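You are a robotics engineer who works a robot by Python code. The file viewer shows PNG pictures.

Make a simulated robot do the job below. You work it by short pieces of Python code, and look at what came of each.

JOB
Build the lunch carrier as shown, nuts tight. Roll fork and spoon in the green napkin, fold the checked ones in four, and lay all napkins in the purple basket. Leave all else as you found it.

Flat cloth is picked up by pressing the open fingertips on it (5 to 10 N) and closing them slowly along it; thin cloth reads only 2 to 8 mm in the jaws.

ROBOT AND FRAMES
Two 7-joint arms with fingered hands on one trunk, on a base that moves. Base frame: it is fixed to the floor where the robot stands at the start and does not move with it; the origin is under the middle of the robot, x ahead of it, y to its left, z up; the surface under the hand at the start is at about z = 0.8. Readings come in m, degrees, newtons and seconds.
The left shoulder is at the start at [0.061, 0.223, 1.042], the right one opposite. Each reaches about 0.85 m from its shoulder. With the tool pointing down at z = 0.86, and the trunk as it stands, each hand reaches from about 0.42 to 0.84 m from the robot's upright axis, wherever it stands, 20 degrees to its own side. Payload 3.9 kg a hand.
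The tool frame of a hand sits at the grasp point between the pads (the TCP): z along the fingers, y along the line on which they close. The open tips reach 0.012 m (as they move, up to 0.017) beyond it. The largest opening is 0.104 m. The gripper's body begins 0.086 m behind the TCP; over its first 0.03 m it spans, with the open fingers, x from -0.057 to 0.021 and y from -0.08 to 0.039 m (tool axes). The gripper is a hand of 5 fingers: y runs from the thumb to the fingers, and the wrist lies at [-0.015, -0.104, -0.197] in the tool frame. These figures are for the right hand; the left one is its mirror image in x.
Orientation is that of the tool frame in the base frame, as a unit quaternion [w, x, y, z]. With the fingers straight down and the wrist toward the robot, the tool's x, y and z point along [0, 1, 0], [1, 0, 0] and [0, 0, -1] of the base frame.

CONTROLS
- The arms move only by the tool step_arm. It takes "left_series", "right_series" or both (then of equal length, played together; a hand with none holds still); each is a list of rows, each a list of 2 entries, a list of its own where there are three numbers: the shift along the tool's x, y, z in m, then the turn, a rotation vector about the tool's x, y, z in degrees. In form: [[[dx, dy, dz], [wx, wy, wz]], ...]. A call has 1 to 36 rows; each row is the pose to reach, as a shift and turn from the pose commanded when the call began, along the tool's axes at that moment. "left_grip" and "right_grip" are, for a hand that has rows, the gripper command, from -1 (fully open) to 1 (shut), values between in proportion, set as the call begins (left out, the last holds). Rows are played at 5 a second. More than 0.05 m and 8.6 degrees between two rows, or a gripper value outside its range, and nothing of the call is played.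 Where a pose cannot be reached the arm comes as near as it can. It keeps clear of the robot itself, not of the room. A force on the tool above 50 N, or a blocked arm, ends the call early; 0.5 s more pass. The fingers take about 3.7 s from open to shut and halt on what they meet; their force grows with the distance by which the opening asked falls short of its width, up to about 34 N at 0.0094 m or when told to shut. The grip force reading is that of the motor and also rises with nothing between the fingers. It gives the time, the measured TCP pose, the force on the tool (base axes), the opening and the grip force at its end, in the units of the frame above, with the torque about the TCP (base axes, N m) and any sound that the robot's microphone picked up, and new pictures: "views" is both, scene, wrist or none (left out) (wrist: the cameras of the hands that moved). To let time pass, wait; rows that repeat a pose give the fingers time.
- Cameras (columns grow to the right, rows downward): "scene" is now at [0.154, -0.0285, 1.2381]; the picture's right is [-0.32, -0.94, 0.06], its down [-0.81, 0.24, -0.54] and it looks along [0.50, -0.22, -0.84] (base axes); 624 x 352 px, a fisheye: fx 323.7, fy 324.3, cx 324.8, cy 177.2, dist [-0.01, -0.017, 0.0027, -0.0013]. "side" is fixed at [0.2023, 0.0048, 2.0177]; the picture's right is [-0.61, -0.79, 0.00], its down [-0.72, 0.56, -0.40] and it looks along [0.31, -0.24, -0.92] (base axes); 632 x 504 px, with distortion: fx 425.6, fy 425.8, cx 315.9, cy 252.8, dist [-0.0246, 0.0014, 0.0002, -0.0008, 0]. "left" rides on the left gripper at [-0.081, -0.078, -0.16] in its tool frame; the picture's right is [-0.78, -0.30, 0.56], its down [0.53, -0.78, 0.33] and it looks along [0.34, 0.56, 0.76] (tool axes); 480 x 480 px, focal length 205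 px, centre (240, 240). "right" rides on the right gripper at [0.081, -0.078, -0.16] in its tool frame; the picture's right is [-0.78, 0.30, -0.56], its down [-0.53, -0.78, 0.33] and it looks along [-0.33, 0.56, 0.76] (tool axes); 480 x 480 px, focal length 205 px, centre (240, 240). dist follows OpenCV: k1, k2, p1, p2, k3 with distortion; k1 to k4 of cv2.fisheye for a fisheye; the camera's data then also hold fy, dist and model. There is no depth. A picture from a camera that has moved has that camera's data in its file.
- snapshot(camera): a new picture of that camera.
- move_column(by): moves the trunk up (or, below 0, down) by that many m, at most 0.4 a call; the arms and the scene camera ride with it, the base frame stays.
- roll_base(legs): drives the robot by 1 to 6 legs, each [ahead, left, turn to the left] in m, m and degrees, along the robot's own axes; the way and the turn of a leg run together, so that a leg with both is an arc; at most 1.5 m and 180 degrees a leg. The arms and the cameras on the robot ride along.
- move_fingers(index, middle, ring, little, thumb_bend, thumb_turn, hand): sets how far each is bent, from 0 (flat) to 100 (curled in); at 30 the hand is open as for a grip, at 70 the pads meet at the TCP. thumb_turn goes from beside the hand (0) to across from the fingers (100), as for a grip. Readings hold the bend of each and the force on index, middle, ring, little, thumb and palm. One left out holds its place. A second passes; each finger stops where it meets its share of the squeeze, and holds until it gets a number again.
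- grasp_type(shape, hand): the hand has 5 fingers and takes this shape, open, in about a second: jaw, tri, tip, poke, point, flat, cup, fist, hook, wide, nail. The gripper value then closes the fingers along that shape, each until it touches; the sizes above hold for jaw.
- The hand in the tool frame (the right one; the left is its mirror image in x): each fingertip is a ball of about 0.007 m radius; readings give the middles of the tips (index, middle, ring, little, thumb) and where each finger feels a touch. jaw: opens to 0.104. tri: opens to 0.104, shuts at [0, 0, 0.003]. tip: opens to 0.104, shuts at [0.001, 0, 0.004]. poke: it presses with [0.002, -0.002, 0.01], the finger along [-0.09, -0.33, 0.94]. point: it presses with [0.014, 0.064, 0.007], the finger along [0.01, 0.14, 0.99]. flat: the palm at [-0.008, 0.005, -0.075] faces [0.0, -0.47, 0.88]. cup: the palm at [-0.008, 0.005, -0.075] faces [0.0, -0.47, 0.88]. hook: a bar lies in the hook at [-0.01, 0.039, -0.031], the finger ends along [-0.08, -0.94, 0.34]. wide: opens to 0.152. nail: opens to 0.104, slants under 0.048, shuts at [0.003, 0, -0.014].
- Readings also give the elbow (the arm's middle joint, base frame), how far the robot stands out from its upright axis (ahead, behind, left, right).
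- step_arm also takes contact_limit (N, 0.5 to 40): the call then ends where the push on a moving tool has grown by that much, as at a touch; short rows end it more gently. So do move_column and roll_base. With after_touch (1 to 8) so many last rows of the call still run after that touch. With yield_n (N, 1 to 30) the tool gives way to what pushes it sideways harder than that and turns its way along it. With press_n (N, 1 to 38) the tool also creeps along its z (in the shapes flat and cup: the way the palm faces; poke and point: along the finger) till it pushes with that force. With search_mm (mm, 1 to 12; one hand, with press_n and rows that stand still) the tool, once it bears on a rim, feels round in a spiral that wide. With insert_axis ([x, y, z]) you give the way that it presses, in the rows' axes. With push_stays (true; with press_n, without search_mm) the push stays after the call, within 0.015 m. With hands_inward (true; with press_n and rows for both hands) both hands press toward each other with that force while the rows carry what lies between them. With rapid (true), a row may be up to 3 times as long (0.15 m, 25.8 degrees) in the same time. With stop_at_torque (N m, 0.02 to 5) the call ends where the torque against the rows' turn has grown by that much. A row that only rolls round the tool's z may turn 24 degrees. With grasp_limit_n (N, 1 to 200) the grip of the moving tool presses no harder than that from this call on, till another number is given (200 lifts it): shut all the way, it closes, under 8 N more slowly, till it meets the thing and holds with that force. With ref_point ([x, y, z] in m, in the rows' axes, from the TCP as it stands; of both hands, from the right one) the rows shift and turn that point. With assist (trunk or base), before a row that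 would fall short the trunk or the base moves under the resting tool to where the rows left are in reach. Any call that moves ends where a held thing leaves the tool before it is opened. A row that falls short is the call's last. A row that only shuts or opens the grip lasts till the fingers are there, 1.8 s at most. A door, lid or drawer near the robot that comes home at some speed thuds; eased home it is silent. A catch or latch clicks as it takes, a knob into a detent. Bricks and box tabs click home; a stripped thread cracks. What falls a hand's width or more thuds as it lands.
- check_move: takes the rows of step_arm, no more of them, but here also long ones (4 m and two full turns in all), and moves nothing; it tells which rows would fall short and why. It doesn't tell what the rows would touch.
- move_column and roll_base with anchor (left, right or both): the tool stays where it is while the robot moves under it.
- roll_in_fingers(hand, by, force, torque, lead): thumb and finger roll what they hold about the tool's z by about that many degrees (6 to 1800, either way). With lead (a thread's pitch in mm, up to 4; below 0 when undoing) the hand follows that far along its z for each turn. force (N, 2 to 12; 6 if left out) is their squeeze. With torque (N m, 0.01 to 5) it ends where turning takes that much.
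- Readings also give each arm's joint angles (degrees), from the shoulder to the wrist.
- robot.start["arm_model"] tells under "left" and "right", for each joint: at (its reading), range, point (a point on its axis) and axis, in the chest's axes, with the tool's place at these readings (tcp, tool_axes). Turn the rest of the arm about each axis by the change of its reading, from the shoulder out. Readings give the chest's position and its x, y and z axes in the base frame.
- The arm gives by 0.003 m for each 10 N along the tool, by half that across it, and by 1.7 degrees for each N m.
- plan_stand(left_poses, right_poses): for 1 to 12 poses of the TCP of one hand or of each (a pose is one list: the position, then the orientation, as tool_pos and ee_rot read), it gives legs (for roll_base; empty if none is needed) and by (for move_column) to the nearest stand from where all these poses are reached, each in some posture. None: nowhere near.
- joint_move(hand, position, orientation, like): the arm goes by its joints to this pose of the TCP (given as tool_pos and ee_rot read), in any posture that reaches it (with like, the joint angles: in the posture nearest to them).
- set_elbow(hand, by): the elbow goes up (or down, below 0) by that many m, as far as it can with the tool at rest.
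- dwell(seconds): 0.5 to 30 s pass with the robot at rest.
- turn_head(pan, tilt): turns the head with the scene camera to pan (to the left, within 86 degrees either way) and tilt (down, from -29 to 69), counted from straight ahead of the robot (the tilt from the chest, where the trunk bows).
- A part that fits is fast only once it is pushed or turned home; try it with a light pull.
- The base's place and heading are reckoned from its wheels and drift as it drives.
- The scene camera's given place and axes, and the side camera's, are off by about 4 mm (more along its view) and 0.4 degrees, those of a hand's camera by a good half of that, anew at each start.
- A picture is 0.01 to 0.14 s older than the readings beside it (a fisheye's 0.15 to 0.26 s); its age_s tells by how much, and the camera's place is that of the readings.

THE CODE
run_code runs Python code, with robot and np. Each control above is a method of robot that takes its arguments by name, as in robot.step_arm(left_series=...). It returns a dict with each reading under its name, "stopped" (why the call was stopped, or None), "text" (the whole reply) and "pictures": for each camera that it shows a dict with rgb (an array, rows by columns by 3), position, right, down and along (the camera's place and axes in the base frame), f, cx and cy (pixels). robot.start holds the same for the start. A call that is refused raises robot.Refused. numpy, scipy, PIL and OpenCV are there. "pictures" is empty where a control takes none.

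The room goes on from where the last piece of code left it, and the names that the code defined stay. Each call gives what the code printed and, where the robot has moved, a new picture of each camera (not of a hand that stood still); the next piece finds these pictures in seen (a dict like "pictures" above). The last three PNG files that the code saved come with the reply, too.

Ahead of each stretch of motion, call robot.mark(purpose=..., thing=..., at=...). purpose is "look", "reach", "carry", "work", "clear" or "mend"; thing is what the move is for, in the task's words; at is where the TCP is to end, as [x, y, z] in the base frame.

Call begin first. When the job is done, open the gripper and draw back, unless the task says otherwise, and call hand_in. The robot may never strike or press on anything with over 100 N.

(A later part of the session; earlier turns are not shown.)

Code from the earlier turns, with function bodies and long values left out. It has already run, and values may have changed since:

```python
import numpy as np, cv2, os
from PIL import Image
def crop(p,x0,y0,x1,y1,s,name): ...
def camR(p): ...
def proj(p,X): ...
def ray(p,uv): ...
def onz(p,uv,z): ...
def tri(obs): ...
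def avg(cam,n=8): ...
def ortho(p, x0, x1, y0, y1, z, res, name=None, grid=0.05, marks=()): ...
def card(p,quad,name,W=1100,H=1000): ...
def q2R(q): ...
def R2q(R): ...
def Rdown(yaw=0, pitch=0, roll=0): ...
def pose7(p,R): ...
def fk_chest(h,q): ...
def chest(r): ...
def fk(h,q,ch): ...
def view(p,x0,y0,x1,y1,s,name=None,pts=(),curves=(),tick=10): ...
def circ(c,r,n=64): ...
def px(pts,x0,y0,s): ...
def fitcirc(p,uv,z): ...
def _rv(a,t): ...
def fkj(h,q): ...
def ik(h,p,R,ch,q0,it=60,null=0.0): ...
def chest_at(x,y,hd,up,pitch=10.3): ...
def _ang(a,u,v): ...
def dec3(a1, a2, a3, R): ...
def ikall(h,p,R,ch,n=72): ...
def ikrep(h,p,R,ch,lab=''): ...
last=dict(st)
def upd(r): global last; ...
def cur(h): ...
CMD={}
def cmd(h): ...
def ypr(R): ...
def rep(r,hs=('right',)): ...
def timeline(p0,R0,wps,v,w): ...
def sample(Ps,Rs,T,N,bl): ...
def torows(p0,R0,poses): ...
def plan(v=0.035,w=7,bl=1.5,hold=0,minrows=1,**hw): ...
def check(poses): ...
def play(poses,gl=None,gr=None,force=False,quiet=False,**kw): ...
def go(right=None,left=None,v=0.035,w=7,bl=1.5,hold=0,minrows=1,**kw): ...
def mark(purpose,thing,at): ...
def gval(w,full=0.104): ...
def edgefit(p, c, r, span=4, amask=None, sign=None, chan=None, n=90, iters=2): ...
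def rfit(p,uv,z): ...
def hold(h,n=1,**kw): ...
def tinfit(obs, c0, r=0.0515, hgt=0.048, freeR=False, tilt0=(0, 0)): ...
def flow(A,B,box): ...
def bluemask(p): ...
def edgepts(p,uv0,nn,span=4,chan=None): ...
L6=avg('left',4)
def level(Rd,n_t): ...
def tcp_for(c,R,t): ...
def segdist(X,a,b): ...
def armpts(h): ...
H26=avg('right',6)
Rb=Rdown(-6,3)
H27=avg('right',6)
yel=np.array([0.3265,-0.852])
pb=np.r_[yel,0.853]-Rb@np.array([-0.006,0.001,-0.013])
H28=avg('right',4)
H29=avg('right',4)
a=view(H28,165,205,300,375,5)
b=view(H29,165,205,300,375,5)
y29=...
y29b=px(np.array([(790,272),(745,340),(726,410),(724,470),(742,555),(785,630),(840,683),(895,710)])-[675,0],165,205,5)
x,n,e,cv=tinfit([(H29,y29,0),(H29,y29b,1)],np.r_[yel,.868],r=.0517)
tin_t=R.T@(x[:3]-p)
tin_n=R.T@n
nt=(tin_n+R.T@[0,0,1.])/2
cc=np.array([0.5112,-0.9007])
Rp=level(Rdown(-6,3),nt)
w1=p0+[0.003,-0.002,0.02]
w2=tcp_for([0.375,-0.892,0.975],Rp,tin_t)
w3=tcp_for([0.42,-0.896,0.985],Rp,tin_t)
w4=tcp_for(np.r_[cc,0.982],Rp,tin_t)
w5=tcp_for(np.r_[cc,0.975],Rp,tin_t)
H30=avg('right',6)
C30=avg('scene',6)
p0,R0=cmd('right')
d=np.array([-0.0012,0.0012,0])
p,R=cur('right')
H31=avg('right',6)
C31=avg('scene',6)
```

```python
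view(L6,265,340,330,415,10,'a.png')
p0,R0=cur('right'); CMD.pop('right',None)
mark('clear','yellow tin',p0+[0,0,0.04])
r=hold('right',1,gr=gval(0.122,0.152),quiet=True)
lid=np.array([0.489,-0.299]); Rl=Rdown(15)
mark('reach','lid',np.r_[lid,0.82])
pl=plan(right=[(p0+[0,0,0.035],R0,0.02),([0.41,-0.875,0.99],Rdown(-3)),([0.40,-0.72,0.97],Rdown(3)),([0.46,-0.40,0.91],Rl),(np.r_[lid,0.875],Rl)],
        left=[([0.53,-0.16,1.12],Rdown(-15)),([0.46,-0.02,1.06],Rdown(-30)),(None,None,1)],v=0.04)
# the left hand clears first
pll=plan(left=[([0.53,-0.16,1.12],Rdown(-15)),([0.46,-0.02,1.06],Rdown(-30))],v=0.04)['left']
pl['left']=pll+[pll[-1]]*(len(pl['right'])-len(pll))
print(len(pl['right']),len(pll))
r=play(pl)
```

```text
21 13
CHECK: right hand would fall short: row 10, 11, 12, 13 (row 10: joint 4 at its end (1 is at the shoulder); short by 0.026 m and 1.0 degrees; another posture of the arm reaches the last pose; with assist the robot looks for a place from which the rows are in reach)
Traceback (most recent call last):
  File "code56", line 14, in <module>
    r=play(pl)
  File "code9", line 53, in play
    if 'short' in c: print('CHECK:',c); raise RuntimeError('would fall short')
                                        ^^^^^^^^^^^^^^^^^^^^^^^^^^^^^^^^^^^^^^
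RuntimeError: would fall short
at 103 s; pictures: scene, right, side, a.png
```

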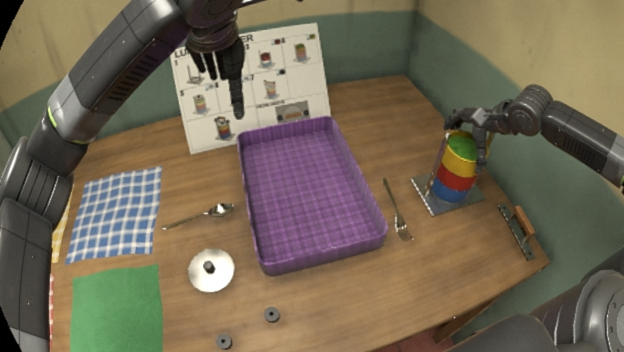

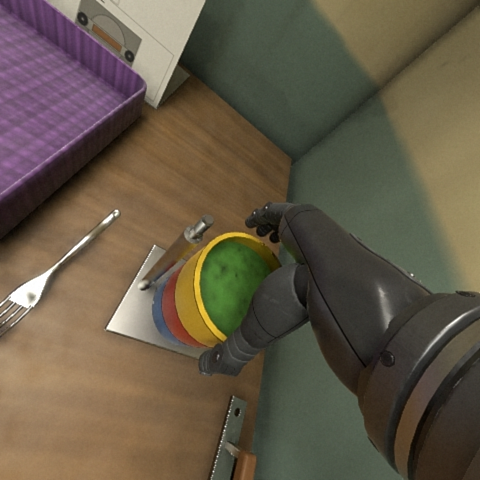

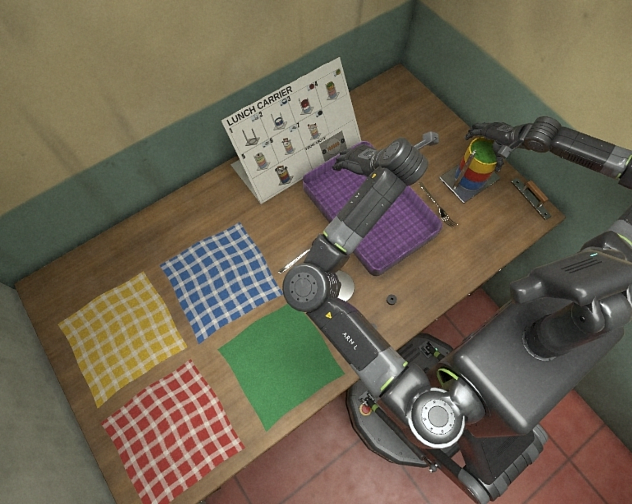

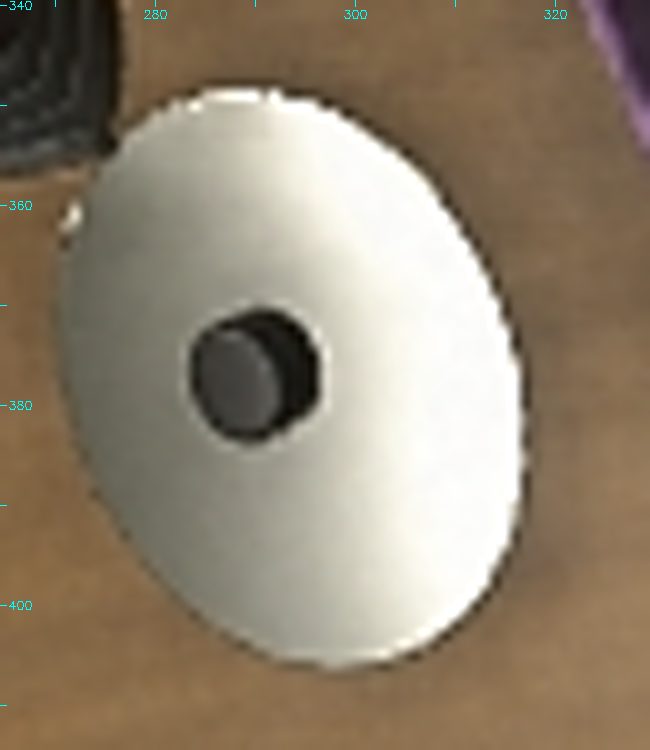

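```python
p0,R0=cmd('right')
pl=plan(right=[(p0+[0,0,0.03],R0,0.025),([0.505,-0.885,1.045],Rdown(-4)),([0.50,-0.74,1.04],Rdown(0)),([0.49,-0.38,0.91],Rl),(np.r_[lid,0.875],Rl)],v=0.04)
pl['left']=pll+[pll[-1]]*(len(pl['right'])-len(pll))
print(len(pl['right']),len(pll))
r=play(pl)
r=upd(robot.grasp_type(shape='tip',hand='right')); print(last['right_fingertips'],last['right_bend'])
H32=avg('right',6); C32=avg('scene',6); L32=avg('left',6); S32=avg('side',6)
view(H32,140,220,290,370,6,'a.png'); view(C32,400,100,520,220,8,'b.png')
```

```text
20 13
t 108.5 stopped: None
   * left joints allow a turn about the tool's z of : [170.0, -90.0]
   * right joints allow a turn about the tool's z of : [100.0, -60.0]
  right [0.4875, -0.2992, 0.8742] ypr [14.8 -0.5  0.1] F [-0.2, -0.2, -0.1] M [0.02, -0.03, 0.0] w 0.124 gf 0.2
     ff [0.0, 0.1, 0.0, 0.0, 0.0, 0.0] q [80.8, 5.4, -103.2, 101.6, 39.3, -77.1, 92.2] elb [0.417, -0.637, 1.138]
  left [0.4593, -0.0183, 1.0601] ypr [-29.8   0.3   0.1] F [-0.3, 0.2, 0.3] M [-0.02, -0.01, -0.01] w 0.1037 gf 0.1
     ff [0.0, 0.0, 0.0, 0.1, 0.0, 0.1] q [67.3, 94.3, -56.5, 117.5, 99.8, -60.6, -6.4] elb [0.093, 0.149, 1.215]
[[0.0002, 0.059, 0.0026], [-0.009, -0.0025, -0.0416], [-0.0255, -0.0074, -0.051], [-0.036, -0.0086, -0.0571], [-0.0005, -0.0606, 0.0008]] [30.0, 90.0, 92.0, 93.0, 33.0, 97.0]
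at 109 s; pictures: scene, right, left, side, a.png, b.png
```

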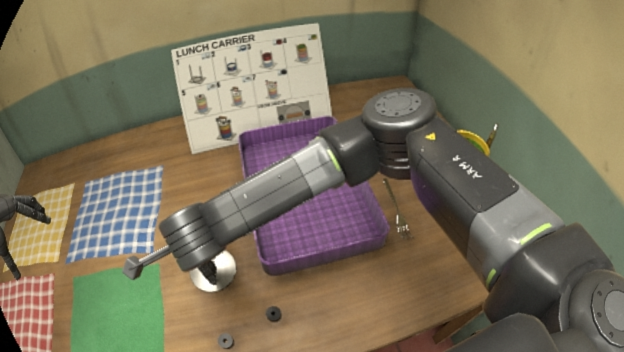

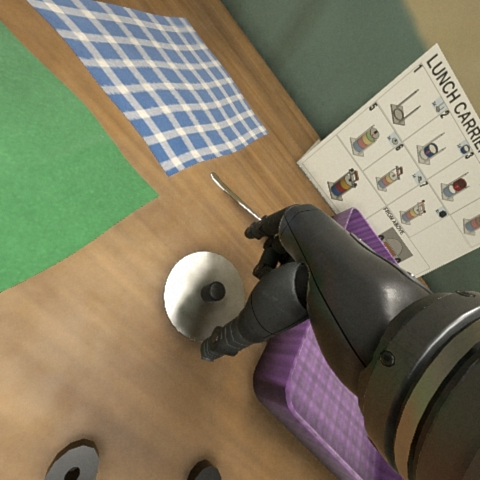

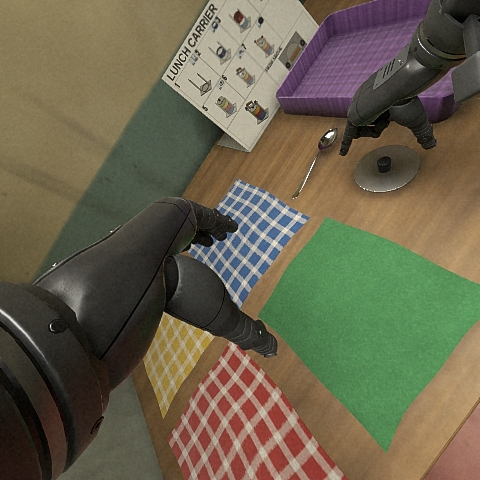

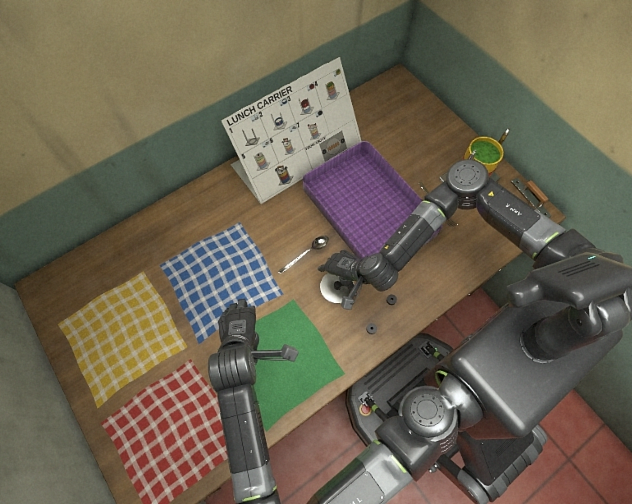

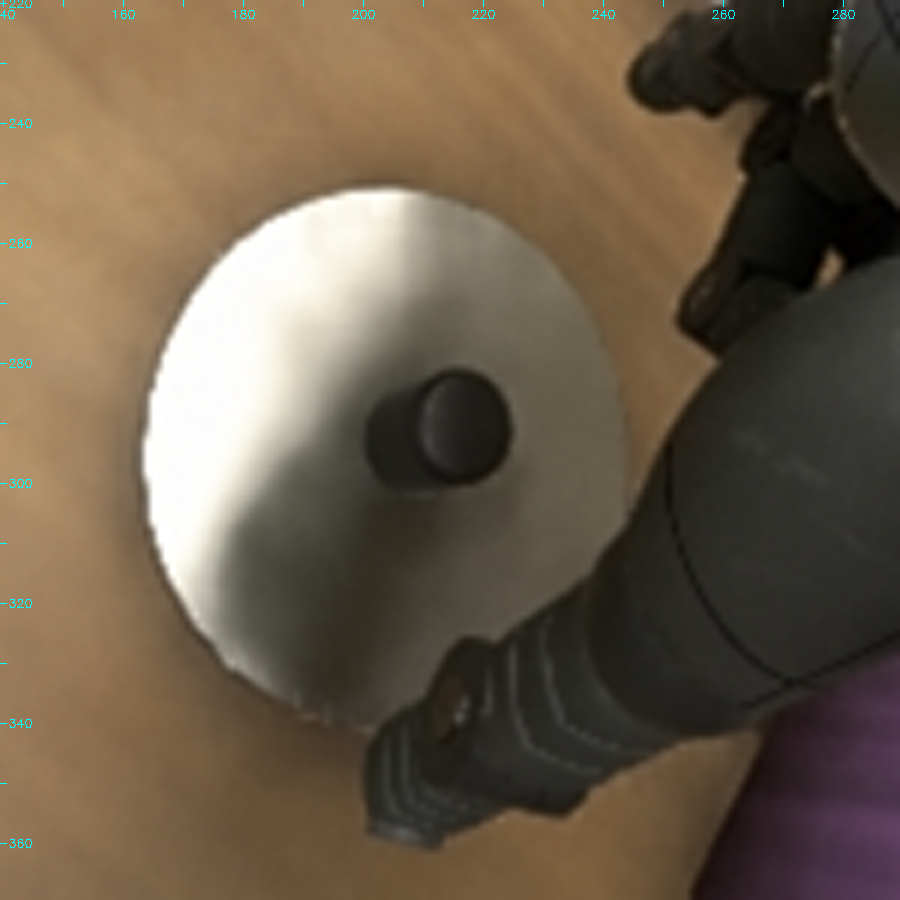

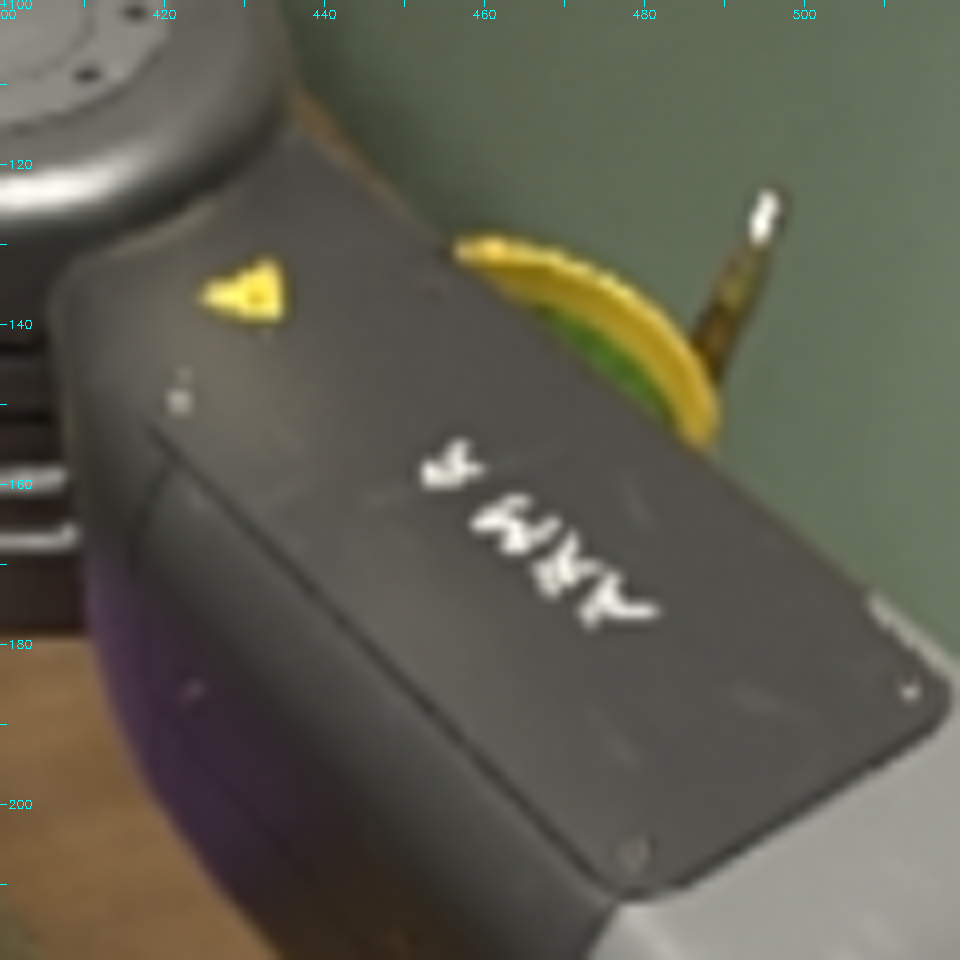

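```python
le=px([(380,186),(290,207),(210,270),(160,355),(142,450),(152,545),(200,640),(275,700),(345,727),(470,203),(545,255),(600,335),(627,430),(630,490)],140,220,6)
kt=px([(463,368),(430,385),(417,425),(432,470),(468,486),(500,468),(513,425),(497,385)],140,220,6)
kb=px([(395,392),(372,412),(365,440),(375,472),(400,490)],140,220,6)
for z in(.803,.805,.807): print(z,fitcirc(H32,le,z))
for z in(.824,.827,.83,.833): print(z,fitcirc(H32,kt,z))
for z in(.808,.811): print(z,fitcirc(H32,kb,z))
view(L32,335,100,445,200,9,'a.png')
```

```text
0.803 [ 0.4871 -0.3068  0.0531  0.0003]
0.805 [ 0.4863 -0.3063  0.0526  0.0003]
0.807 [ 0.4855 -0.3057  0.0522  0.0003]
0.824 [ 0.4875 -0.3076  0.0106  0.0003]
0.827 [ 0.4861 -0.3067  0.0104  0.0003]
0.83 [ 0.4847 -0.3057  0.0103  0.0003]
0.833 [ 0.4834 -0.3048  0.0101  0.0003]
0.808 [ 0.4847 -0.3052  0.0098  0.    ]
0.811 [ 0.4835 -0.3043  0.0097  0.    ]
at 109 s; pictures: a.png
```

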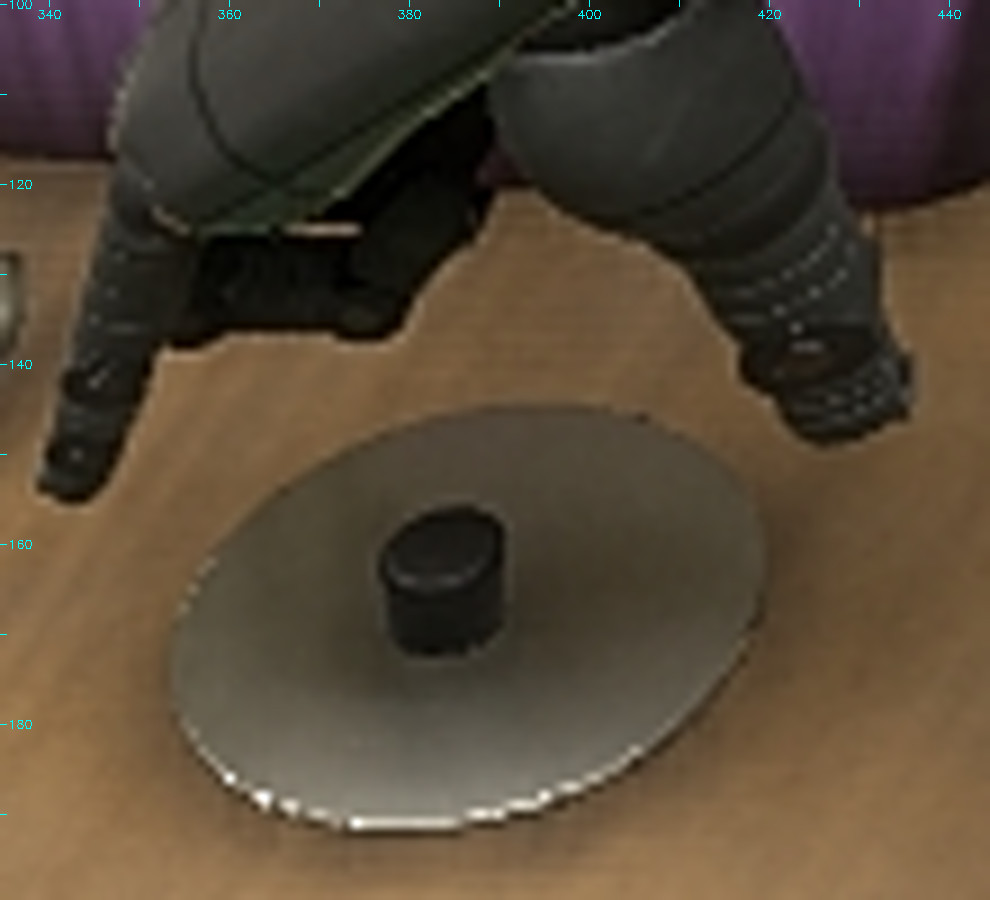

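```python
lid=np.array([0.4853,-0.3057]); pl_=np.r_[lid,0.8235]-0.0005*Rl[:,0]
mark('reach','lid',pl_)
r=go(right=[(pl_+[0,0,0.02],Rl),(pl_,Rl)],v=0.008,gr=gval(0.034),minrows=11,grasp_limit_n=10,quiet=True)
print(last['right_grip_width'],last['right_fingertips'],last['right_tool_pos'])
H33=avg('right',4)
r=hold('right',1,gr=1,quiet=True)
r=upd(robot.dwell(seconds=0.5)); rep(r); print(last['right_fingertips'],last['right_bend'])
H34=avg('right',4); L34=avg('left',4)
a=view(H33,160,220,300,360,5); b=view(H34,160,220,300,360,5); Image.fromarray(np.hstack([a,b])).save('a.png')
view(L34,335,100,445,200,9,'b.png')
```

```text
0.0355 [[0.0004, 0.024, 0.004], [-0.0099, -0.0037, -0.0467], [-0.0243, -0.007, -0.0551], [-0.0363, -0.0081, -0.0619], [-0.0005, -0.0247, 0.0026]] [0.484, -0.3066, 0.8225]
t 114.2 stopped: None
   * left_mean force : [-0.16, 0.21, 0.25]
   * right_mean force : [-0.34, -0.04, -0.08]
   * right_touch : [[0.0012, 0.011, 0.0037], None, None, None, [0.0005, -0.0098, 0.0035]]
  right [0.484, -0.3064, 0.8228] ypr [14.8 -0.5  0.1] F [-0.3, -0.2, -0.2] M [0.03, -0.06, 0.0] w 0.0156 gf 9.8
     ff [9.0, 0.1, 0.0, 0.0, 9.1, 0.0] q [75.7, 5.6, -107.3, 98.7, 33.1, -73.5, 94.1] elb [0.41, -0.639, 1.109]
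[[-0.0001, 0.0156, 0.0047], [-0.0087, -0.0026, -0.0585], [-0.0254, -0.0062, -0.0645], [-0.0374, -0.0068, -0.0705], [-0.0008, -0.015, 0.0038]] [63.0, 100.0, 100.0, 100.0, 64.0, 100.0]
at 114 s; pictures: scene, right, side, a.png, b.png
```

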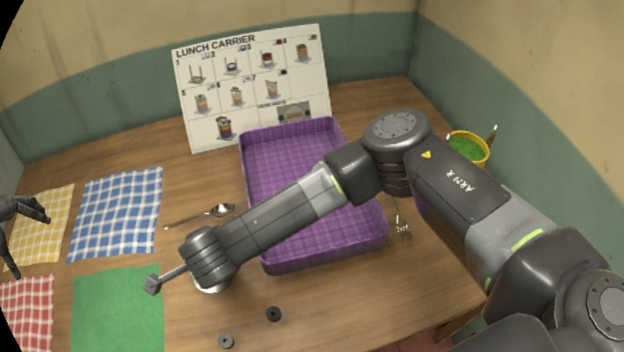

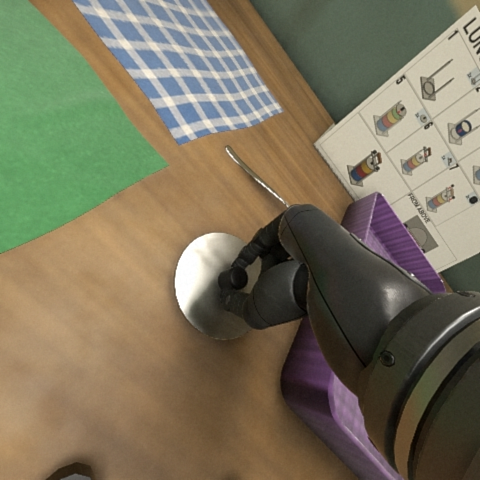

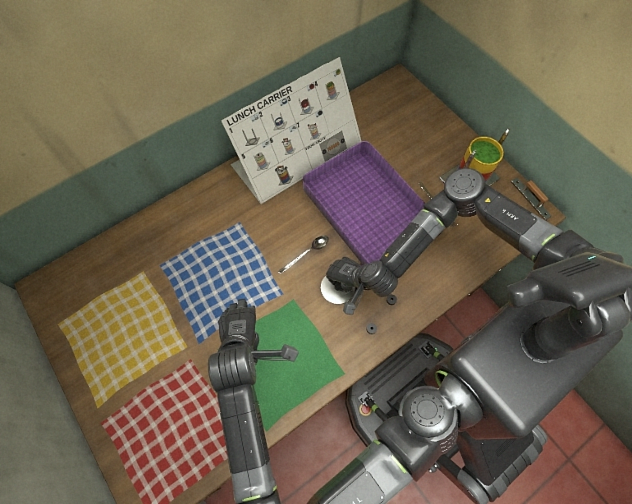

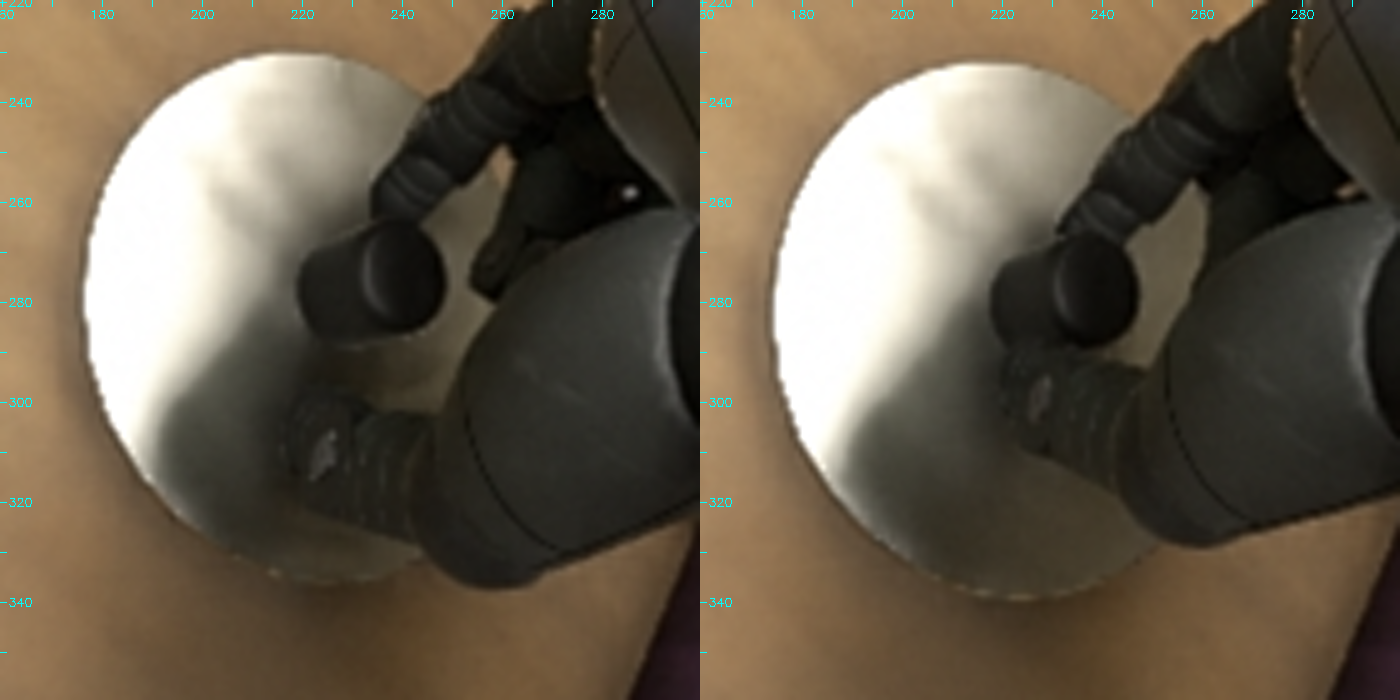

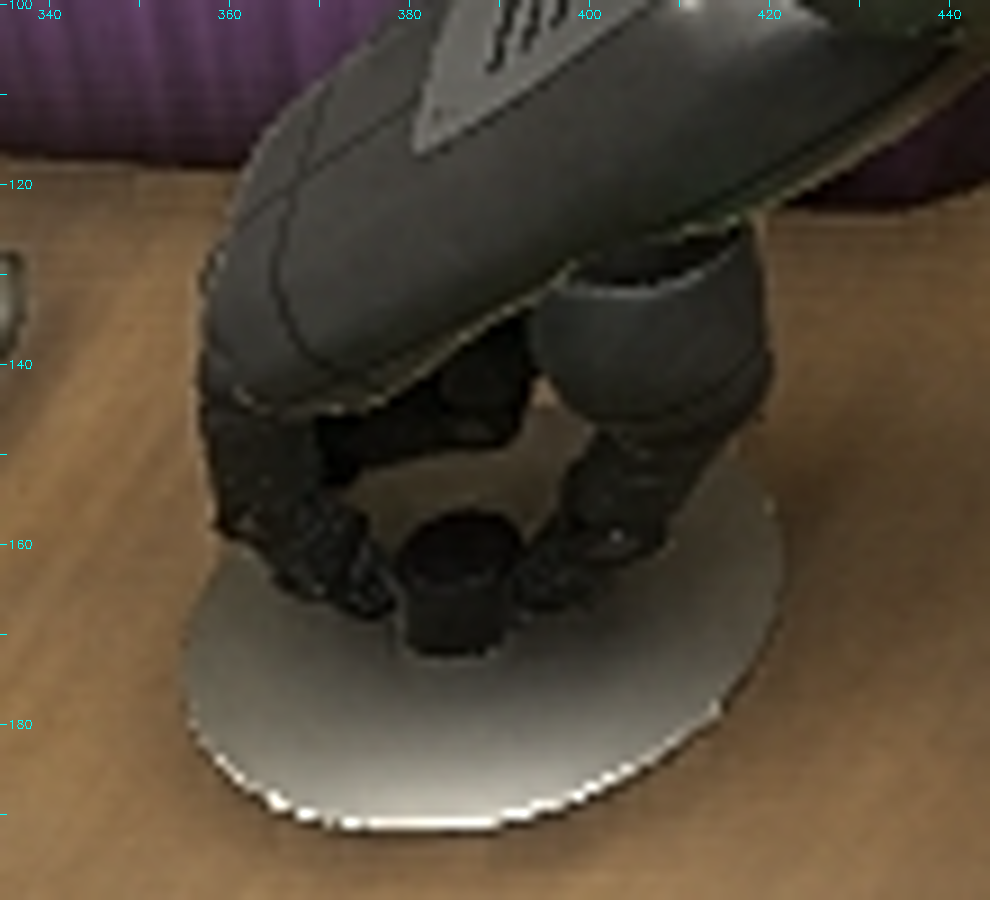

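```python
le=px(np.array([(985,62),(900,88),(825,150),(785,235),(773,310),(785,400),(830,490),(900,560),(1020,601),(1060,75),(1125,118),(1100,585),(1205,240)])-[700,0],160,220,5)
kt=px(np.array([(1090,231),(1062,250),(1053,285),(1068,328),(1100,346),(1128,328),(1139,288),(1125,250)])-[700,0],160,220,5)
p,R=cur('right')
c=fitcirc(H34,le,.8065); k=fitcirc(H34,kt,.829); print(c,k,R.T@(np.r_[c[:2],.8065]-p),R.T@(np.r_[k[:2],.829]-p))
lid_t=R.T@(np.r_[(c[:2]+k[:2])/2,.8065]-p)
p0,R0=cmd('right'); Rp=Rdown(-5,-0.3)
cc=np.array([0.5103,-0.9003])
w=tcp_for(np.r_[cc,0.98],Rp,lid_t)
mark('carry','lid',w-[0,0,0.02])
r=go(right=[(p0+[0,0,0.015],R0,0.008),(p0+[0,-0.01,0.09],R0,0.025),([0.495,-0.50,0.99],Rdown(5)),([0.505,-0.74,1.055],Rp),(np.r_[w[:2],1.055],Rp),(w,Rp,0.02)],v=0.035,bl=1.2)
print(last['right_fingertips'])
H35=avg('right',6); C35=avg('scene',6)
p,R=cur('right')
view(H35,140,190,320,385,5,'a.png',curves=[circ(np.r_[cc,.9565],.0517),circ(p+R@lid_t,.0522)]); view(C35,400,90,520,210,8,'b.png')
```

```text
[ 0.482  -0.3062  0.0515  0.0008] [ 0.4824 -0.3065  0.0099  0.0004] [ 0.0007 -0.0017  0.0163] [ 0.0003 -0.0016 -0.0062]
t 120.6 stopped: None
   * right_touch : [[0.0, 0.0111, 0.004], None, None, None, [0.0011, -0.0106, 0.003]]
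   * right joints allow a turn about the tool's z of : [170.0, -170.0]
  right [0.5117, -0.9009, 0.9964] ypr [-4.9 -0.5  0.1] F [-0.6, -0.2, -1.3] M [0.03, -0.11, 0.0] w 0.0156 gf 9.8
     ff [8.9, 0.0, 0.1, 0.0, 8.9, 0.0] q [91.6, 91.0, -91.7, 103.7, 77.0, -54.2, 21.8] elb [0.109, -0.953, 1.202]
[[-0.0001, 0.0156, 0.0047], [-0.0092, -0.0022, -0.059], [-0.0249, -0.0046, -0.0657], [-0.0364, -0.0052, -0.0702], [-0.0008, -0.015, 0.0038]]
at 121 s; pictures: scene, right, side, a.png, b.png
```

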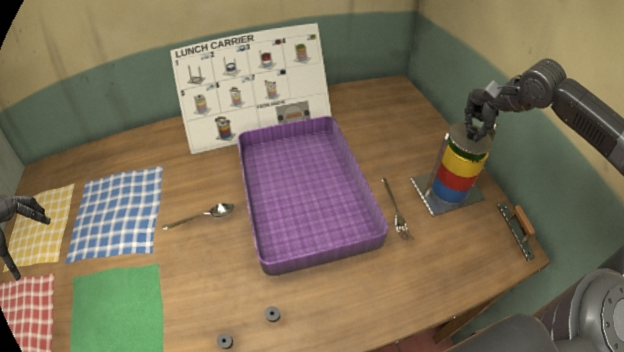

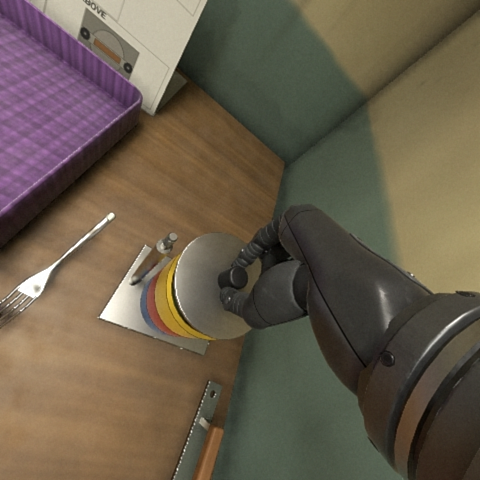

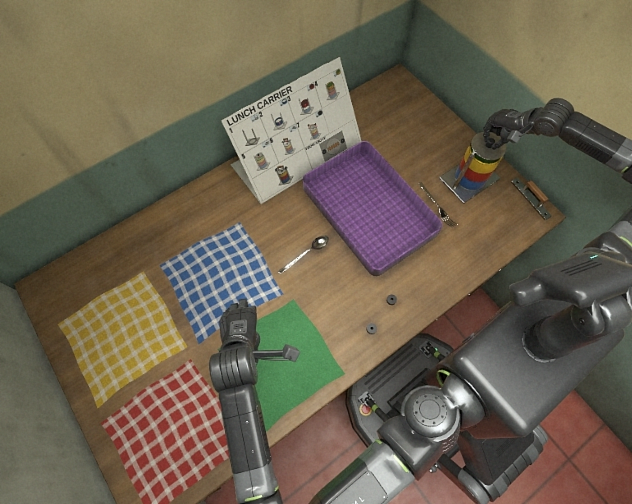

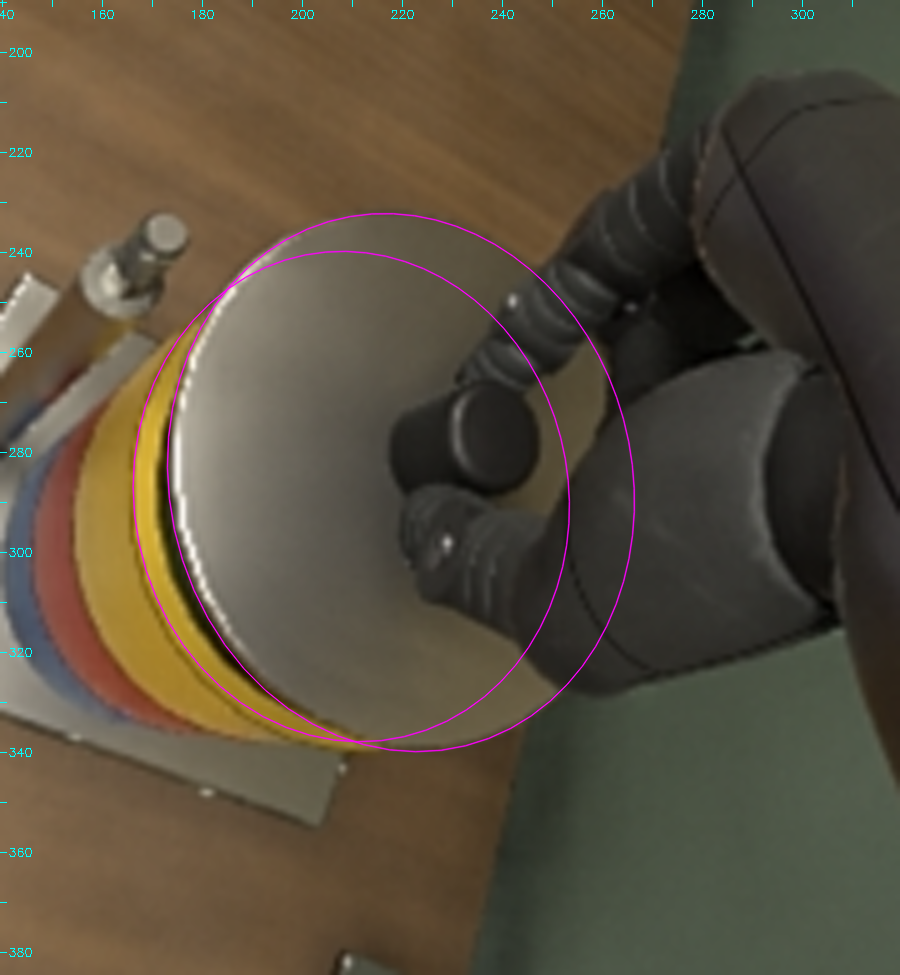

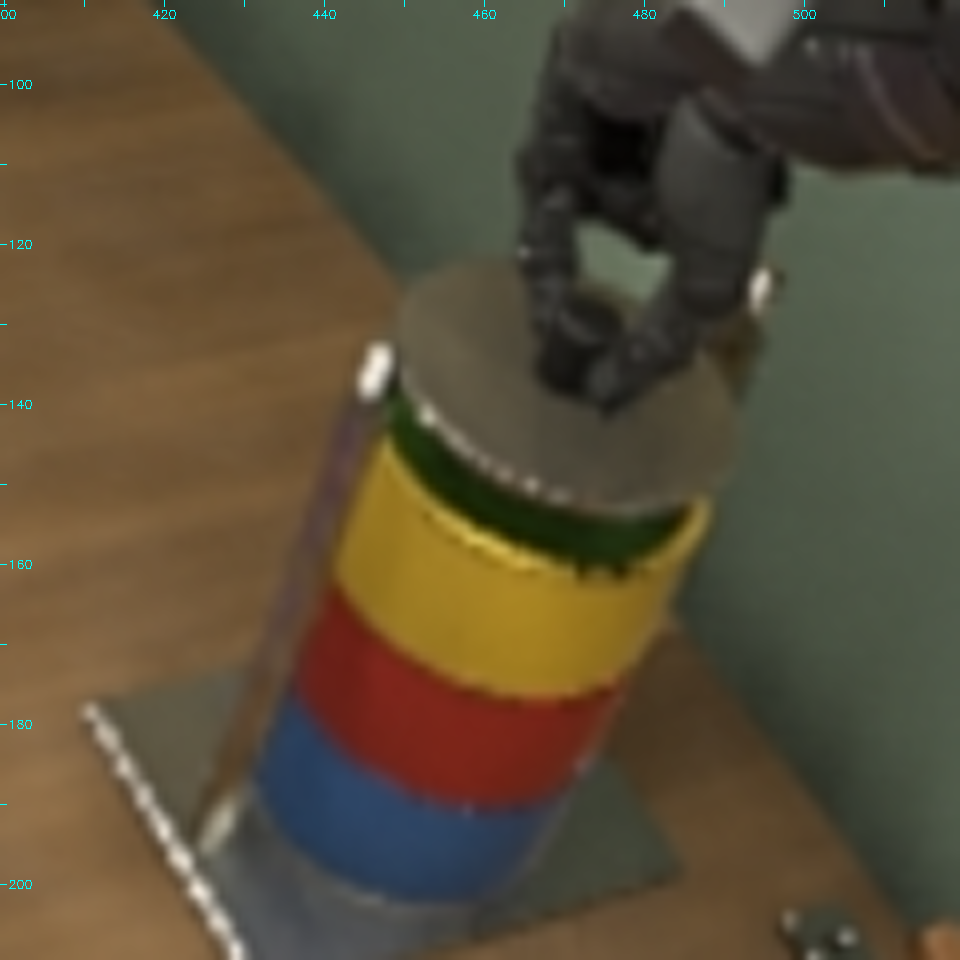

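```python
p0,R0=cmd('right'); d=np.array([-0.0010,0.0004,0])
mark('carry','lid',p0+d-[0,0,0.022])
r=go(right=[(p0+d-[0,0,0.012],R0,0.005),(p0+d-[0,0,0.028],R0,0.002)],bl=0.5,contact_limit=3)
p,R=cur('right'); print('lid edge',p+R@lid_t)
H36=avg('right',6); C36=avg('scene',6)
view(H36,140,190,320,385,5,'a.png'); view(C36,400,90,520,210,8,'b.png')
```

```text
t 123.3 stopped: stopped in row 11 (right hand): the force on the tool changed by as much as was asked; the commanded pose now lies on the row's line, as far along as the tool got
   * right_touch : [[0.0011, 0.0124, 0.0034], None, None, None, [0.0005, -0.0097, 0.003]]
   * right joints allow a turn about the tool's z of : [160.0, -170.0]
   * stopped in row 11 (right hand) : the force on the tool changed by as much as was asked; the commanded pose now lies on the row's line, as far along as the tool got
  right [0.5106, -0.9005, 0.9738] ypr [-4.9 -0.5  0.1] F [-0.3, -0.1, -0.6] M [0.01, -0.08, 0.0] w 0.0152 gf 10.5
     ff [8.8, 0.1, 0.1, 0.0, 9.0, 0.0] q [89.0, 91.0, -93.1, 103.7, 75.3, -50.3, 23.0] elb [0.109, -0.953, 1.201]
lid edge [ 0.5089 -0.8998  0.9575]
at 123 s; pictures: scene, right, side, a.png, b.png
```

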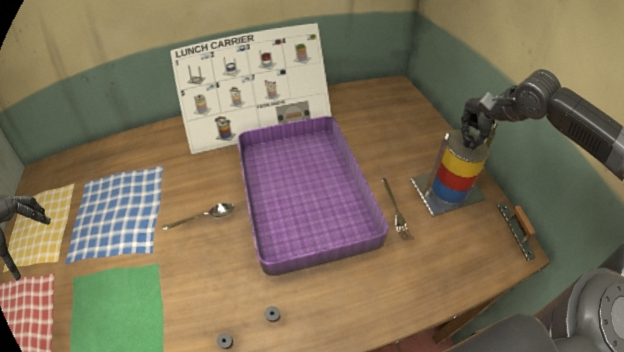

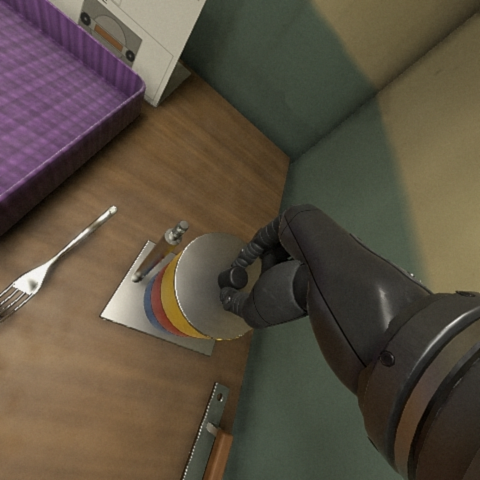

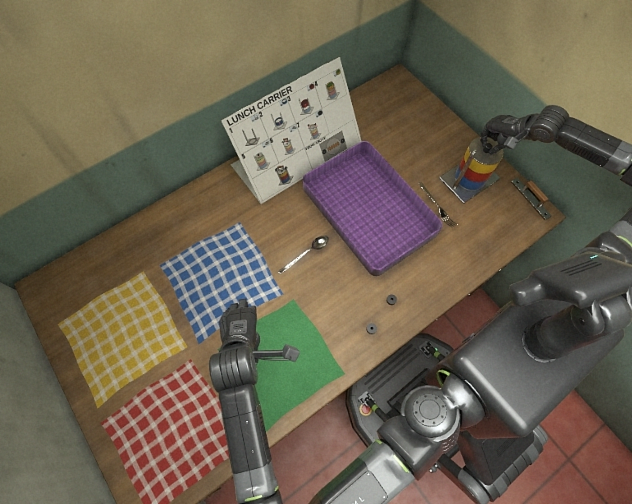

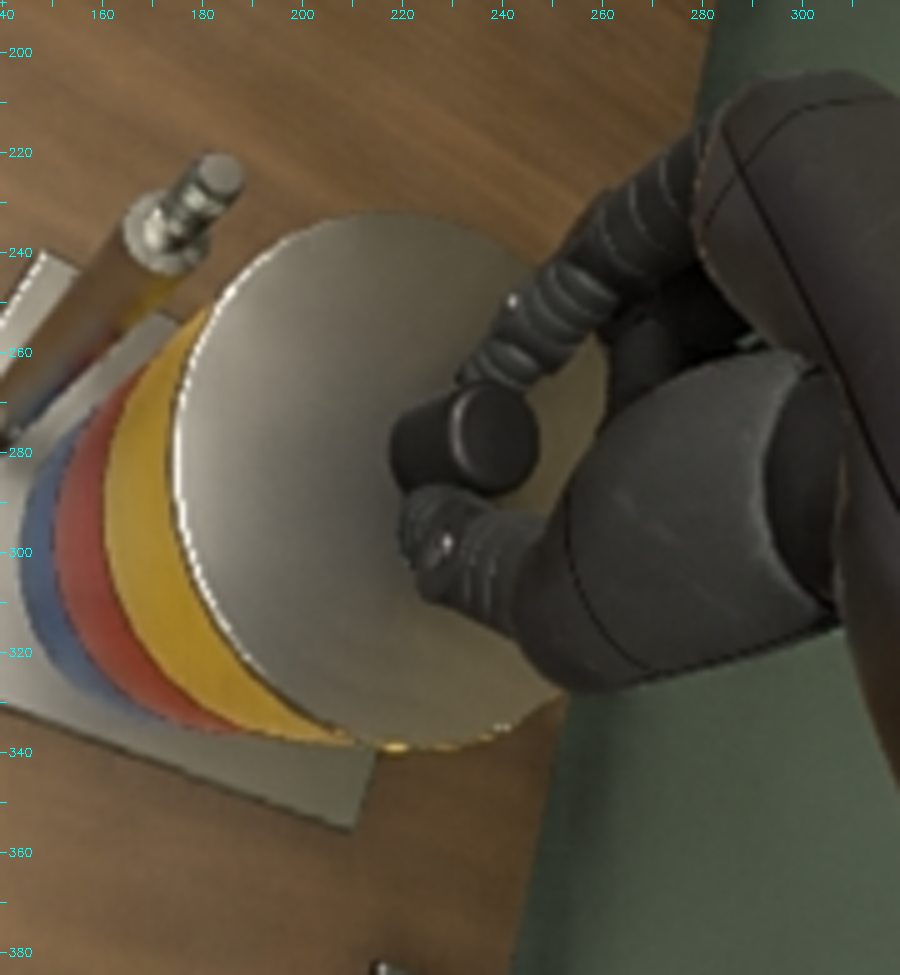

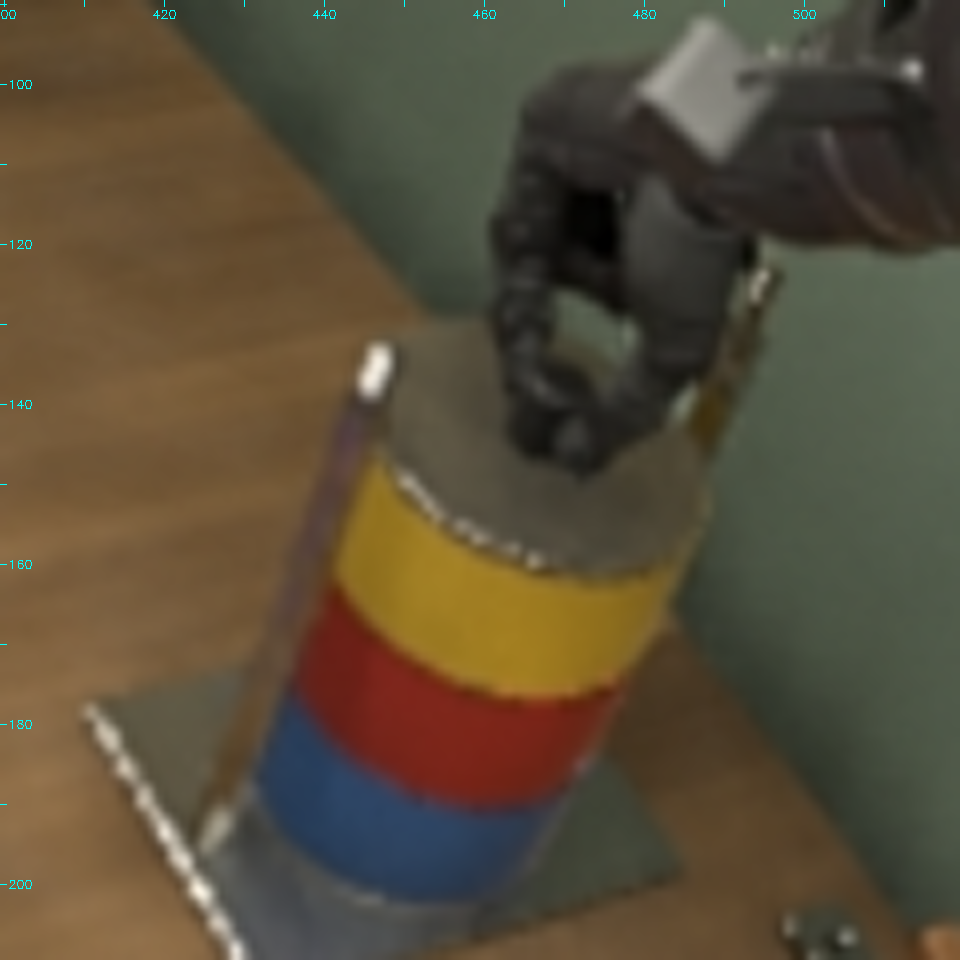

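```python
view(H35,160,370,250,480,9,'a.png'); view(H26,220,390,310,480,10,'b.png'); view(H27,255,310,335,400,10,'c.png')
```

```text
at 123 s; pictures: a.png, b.png, c.png
```

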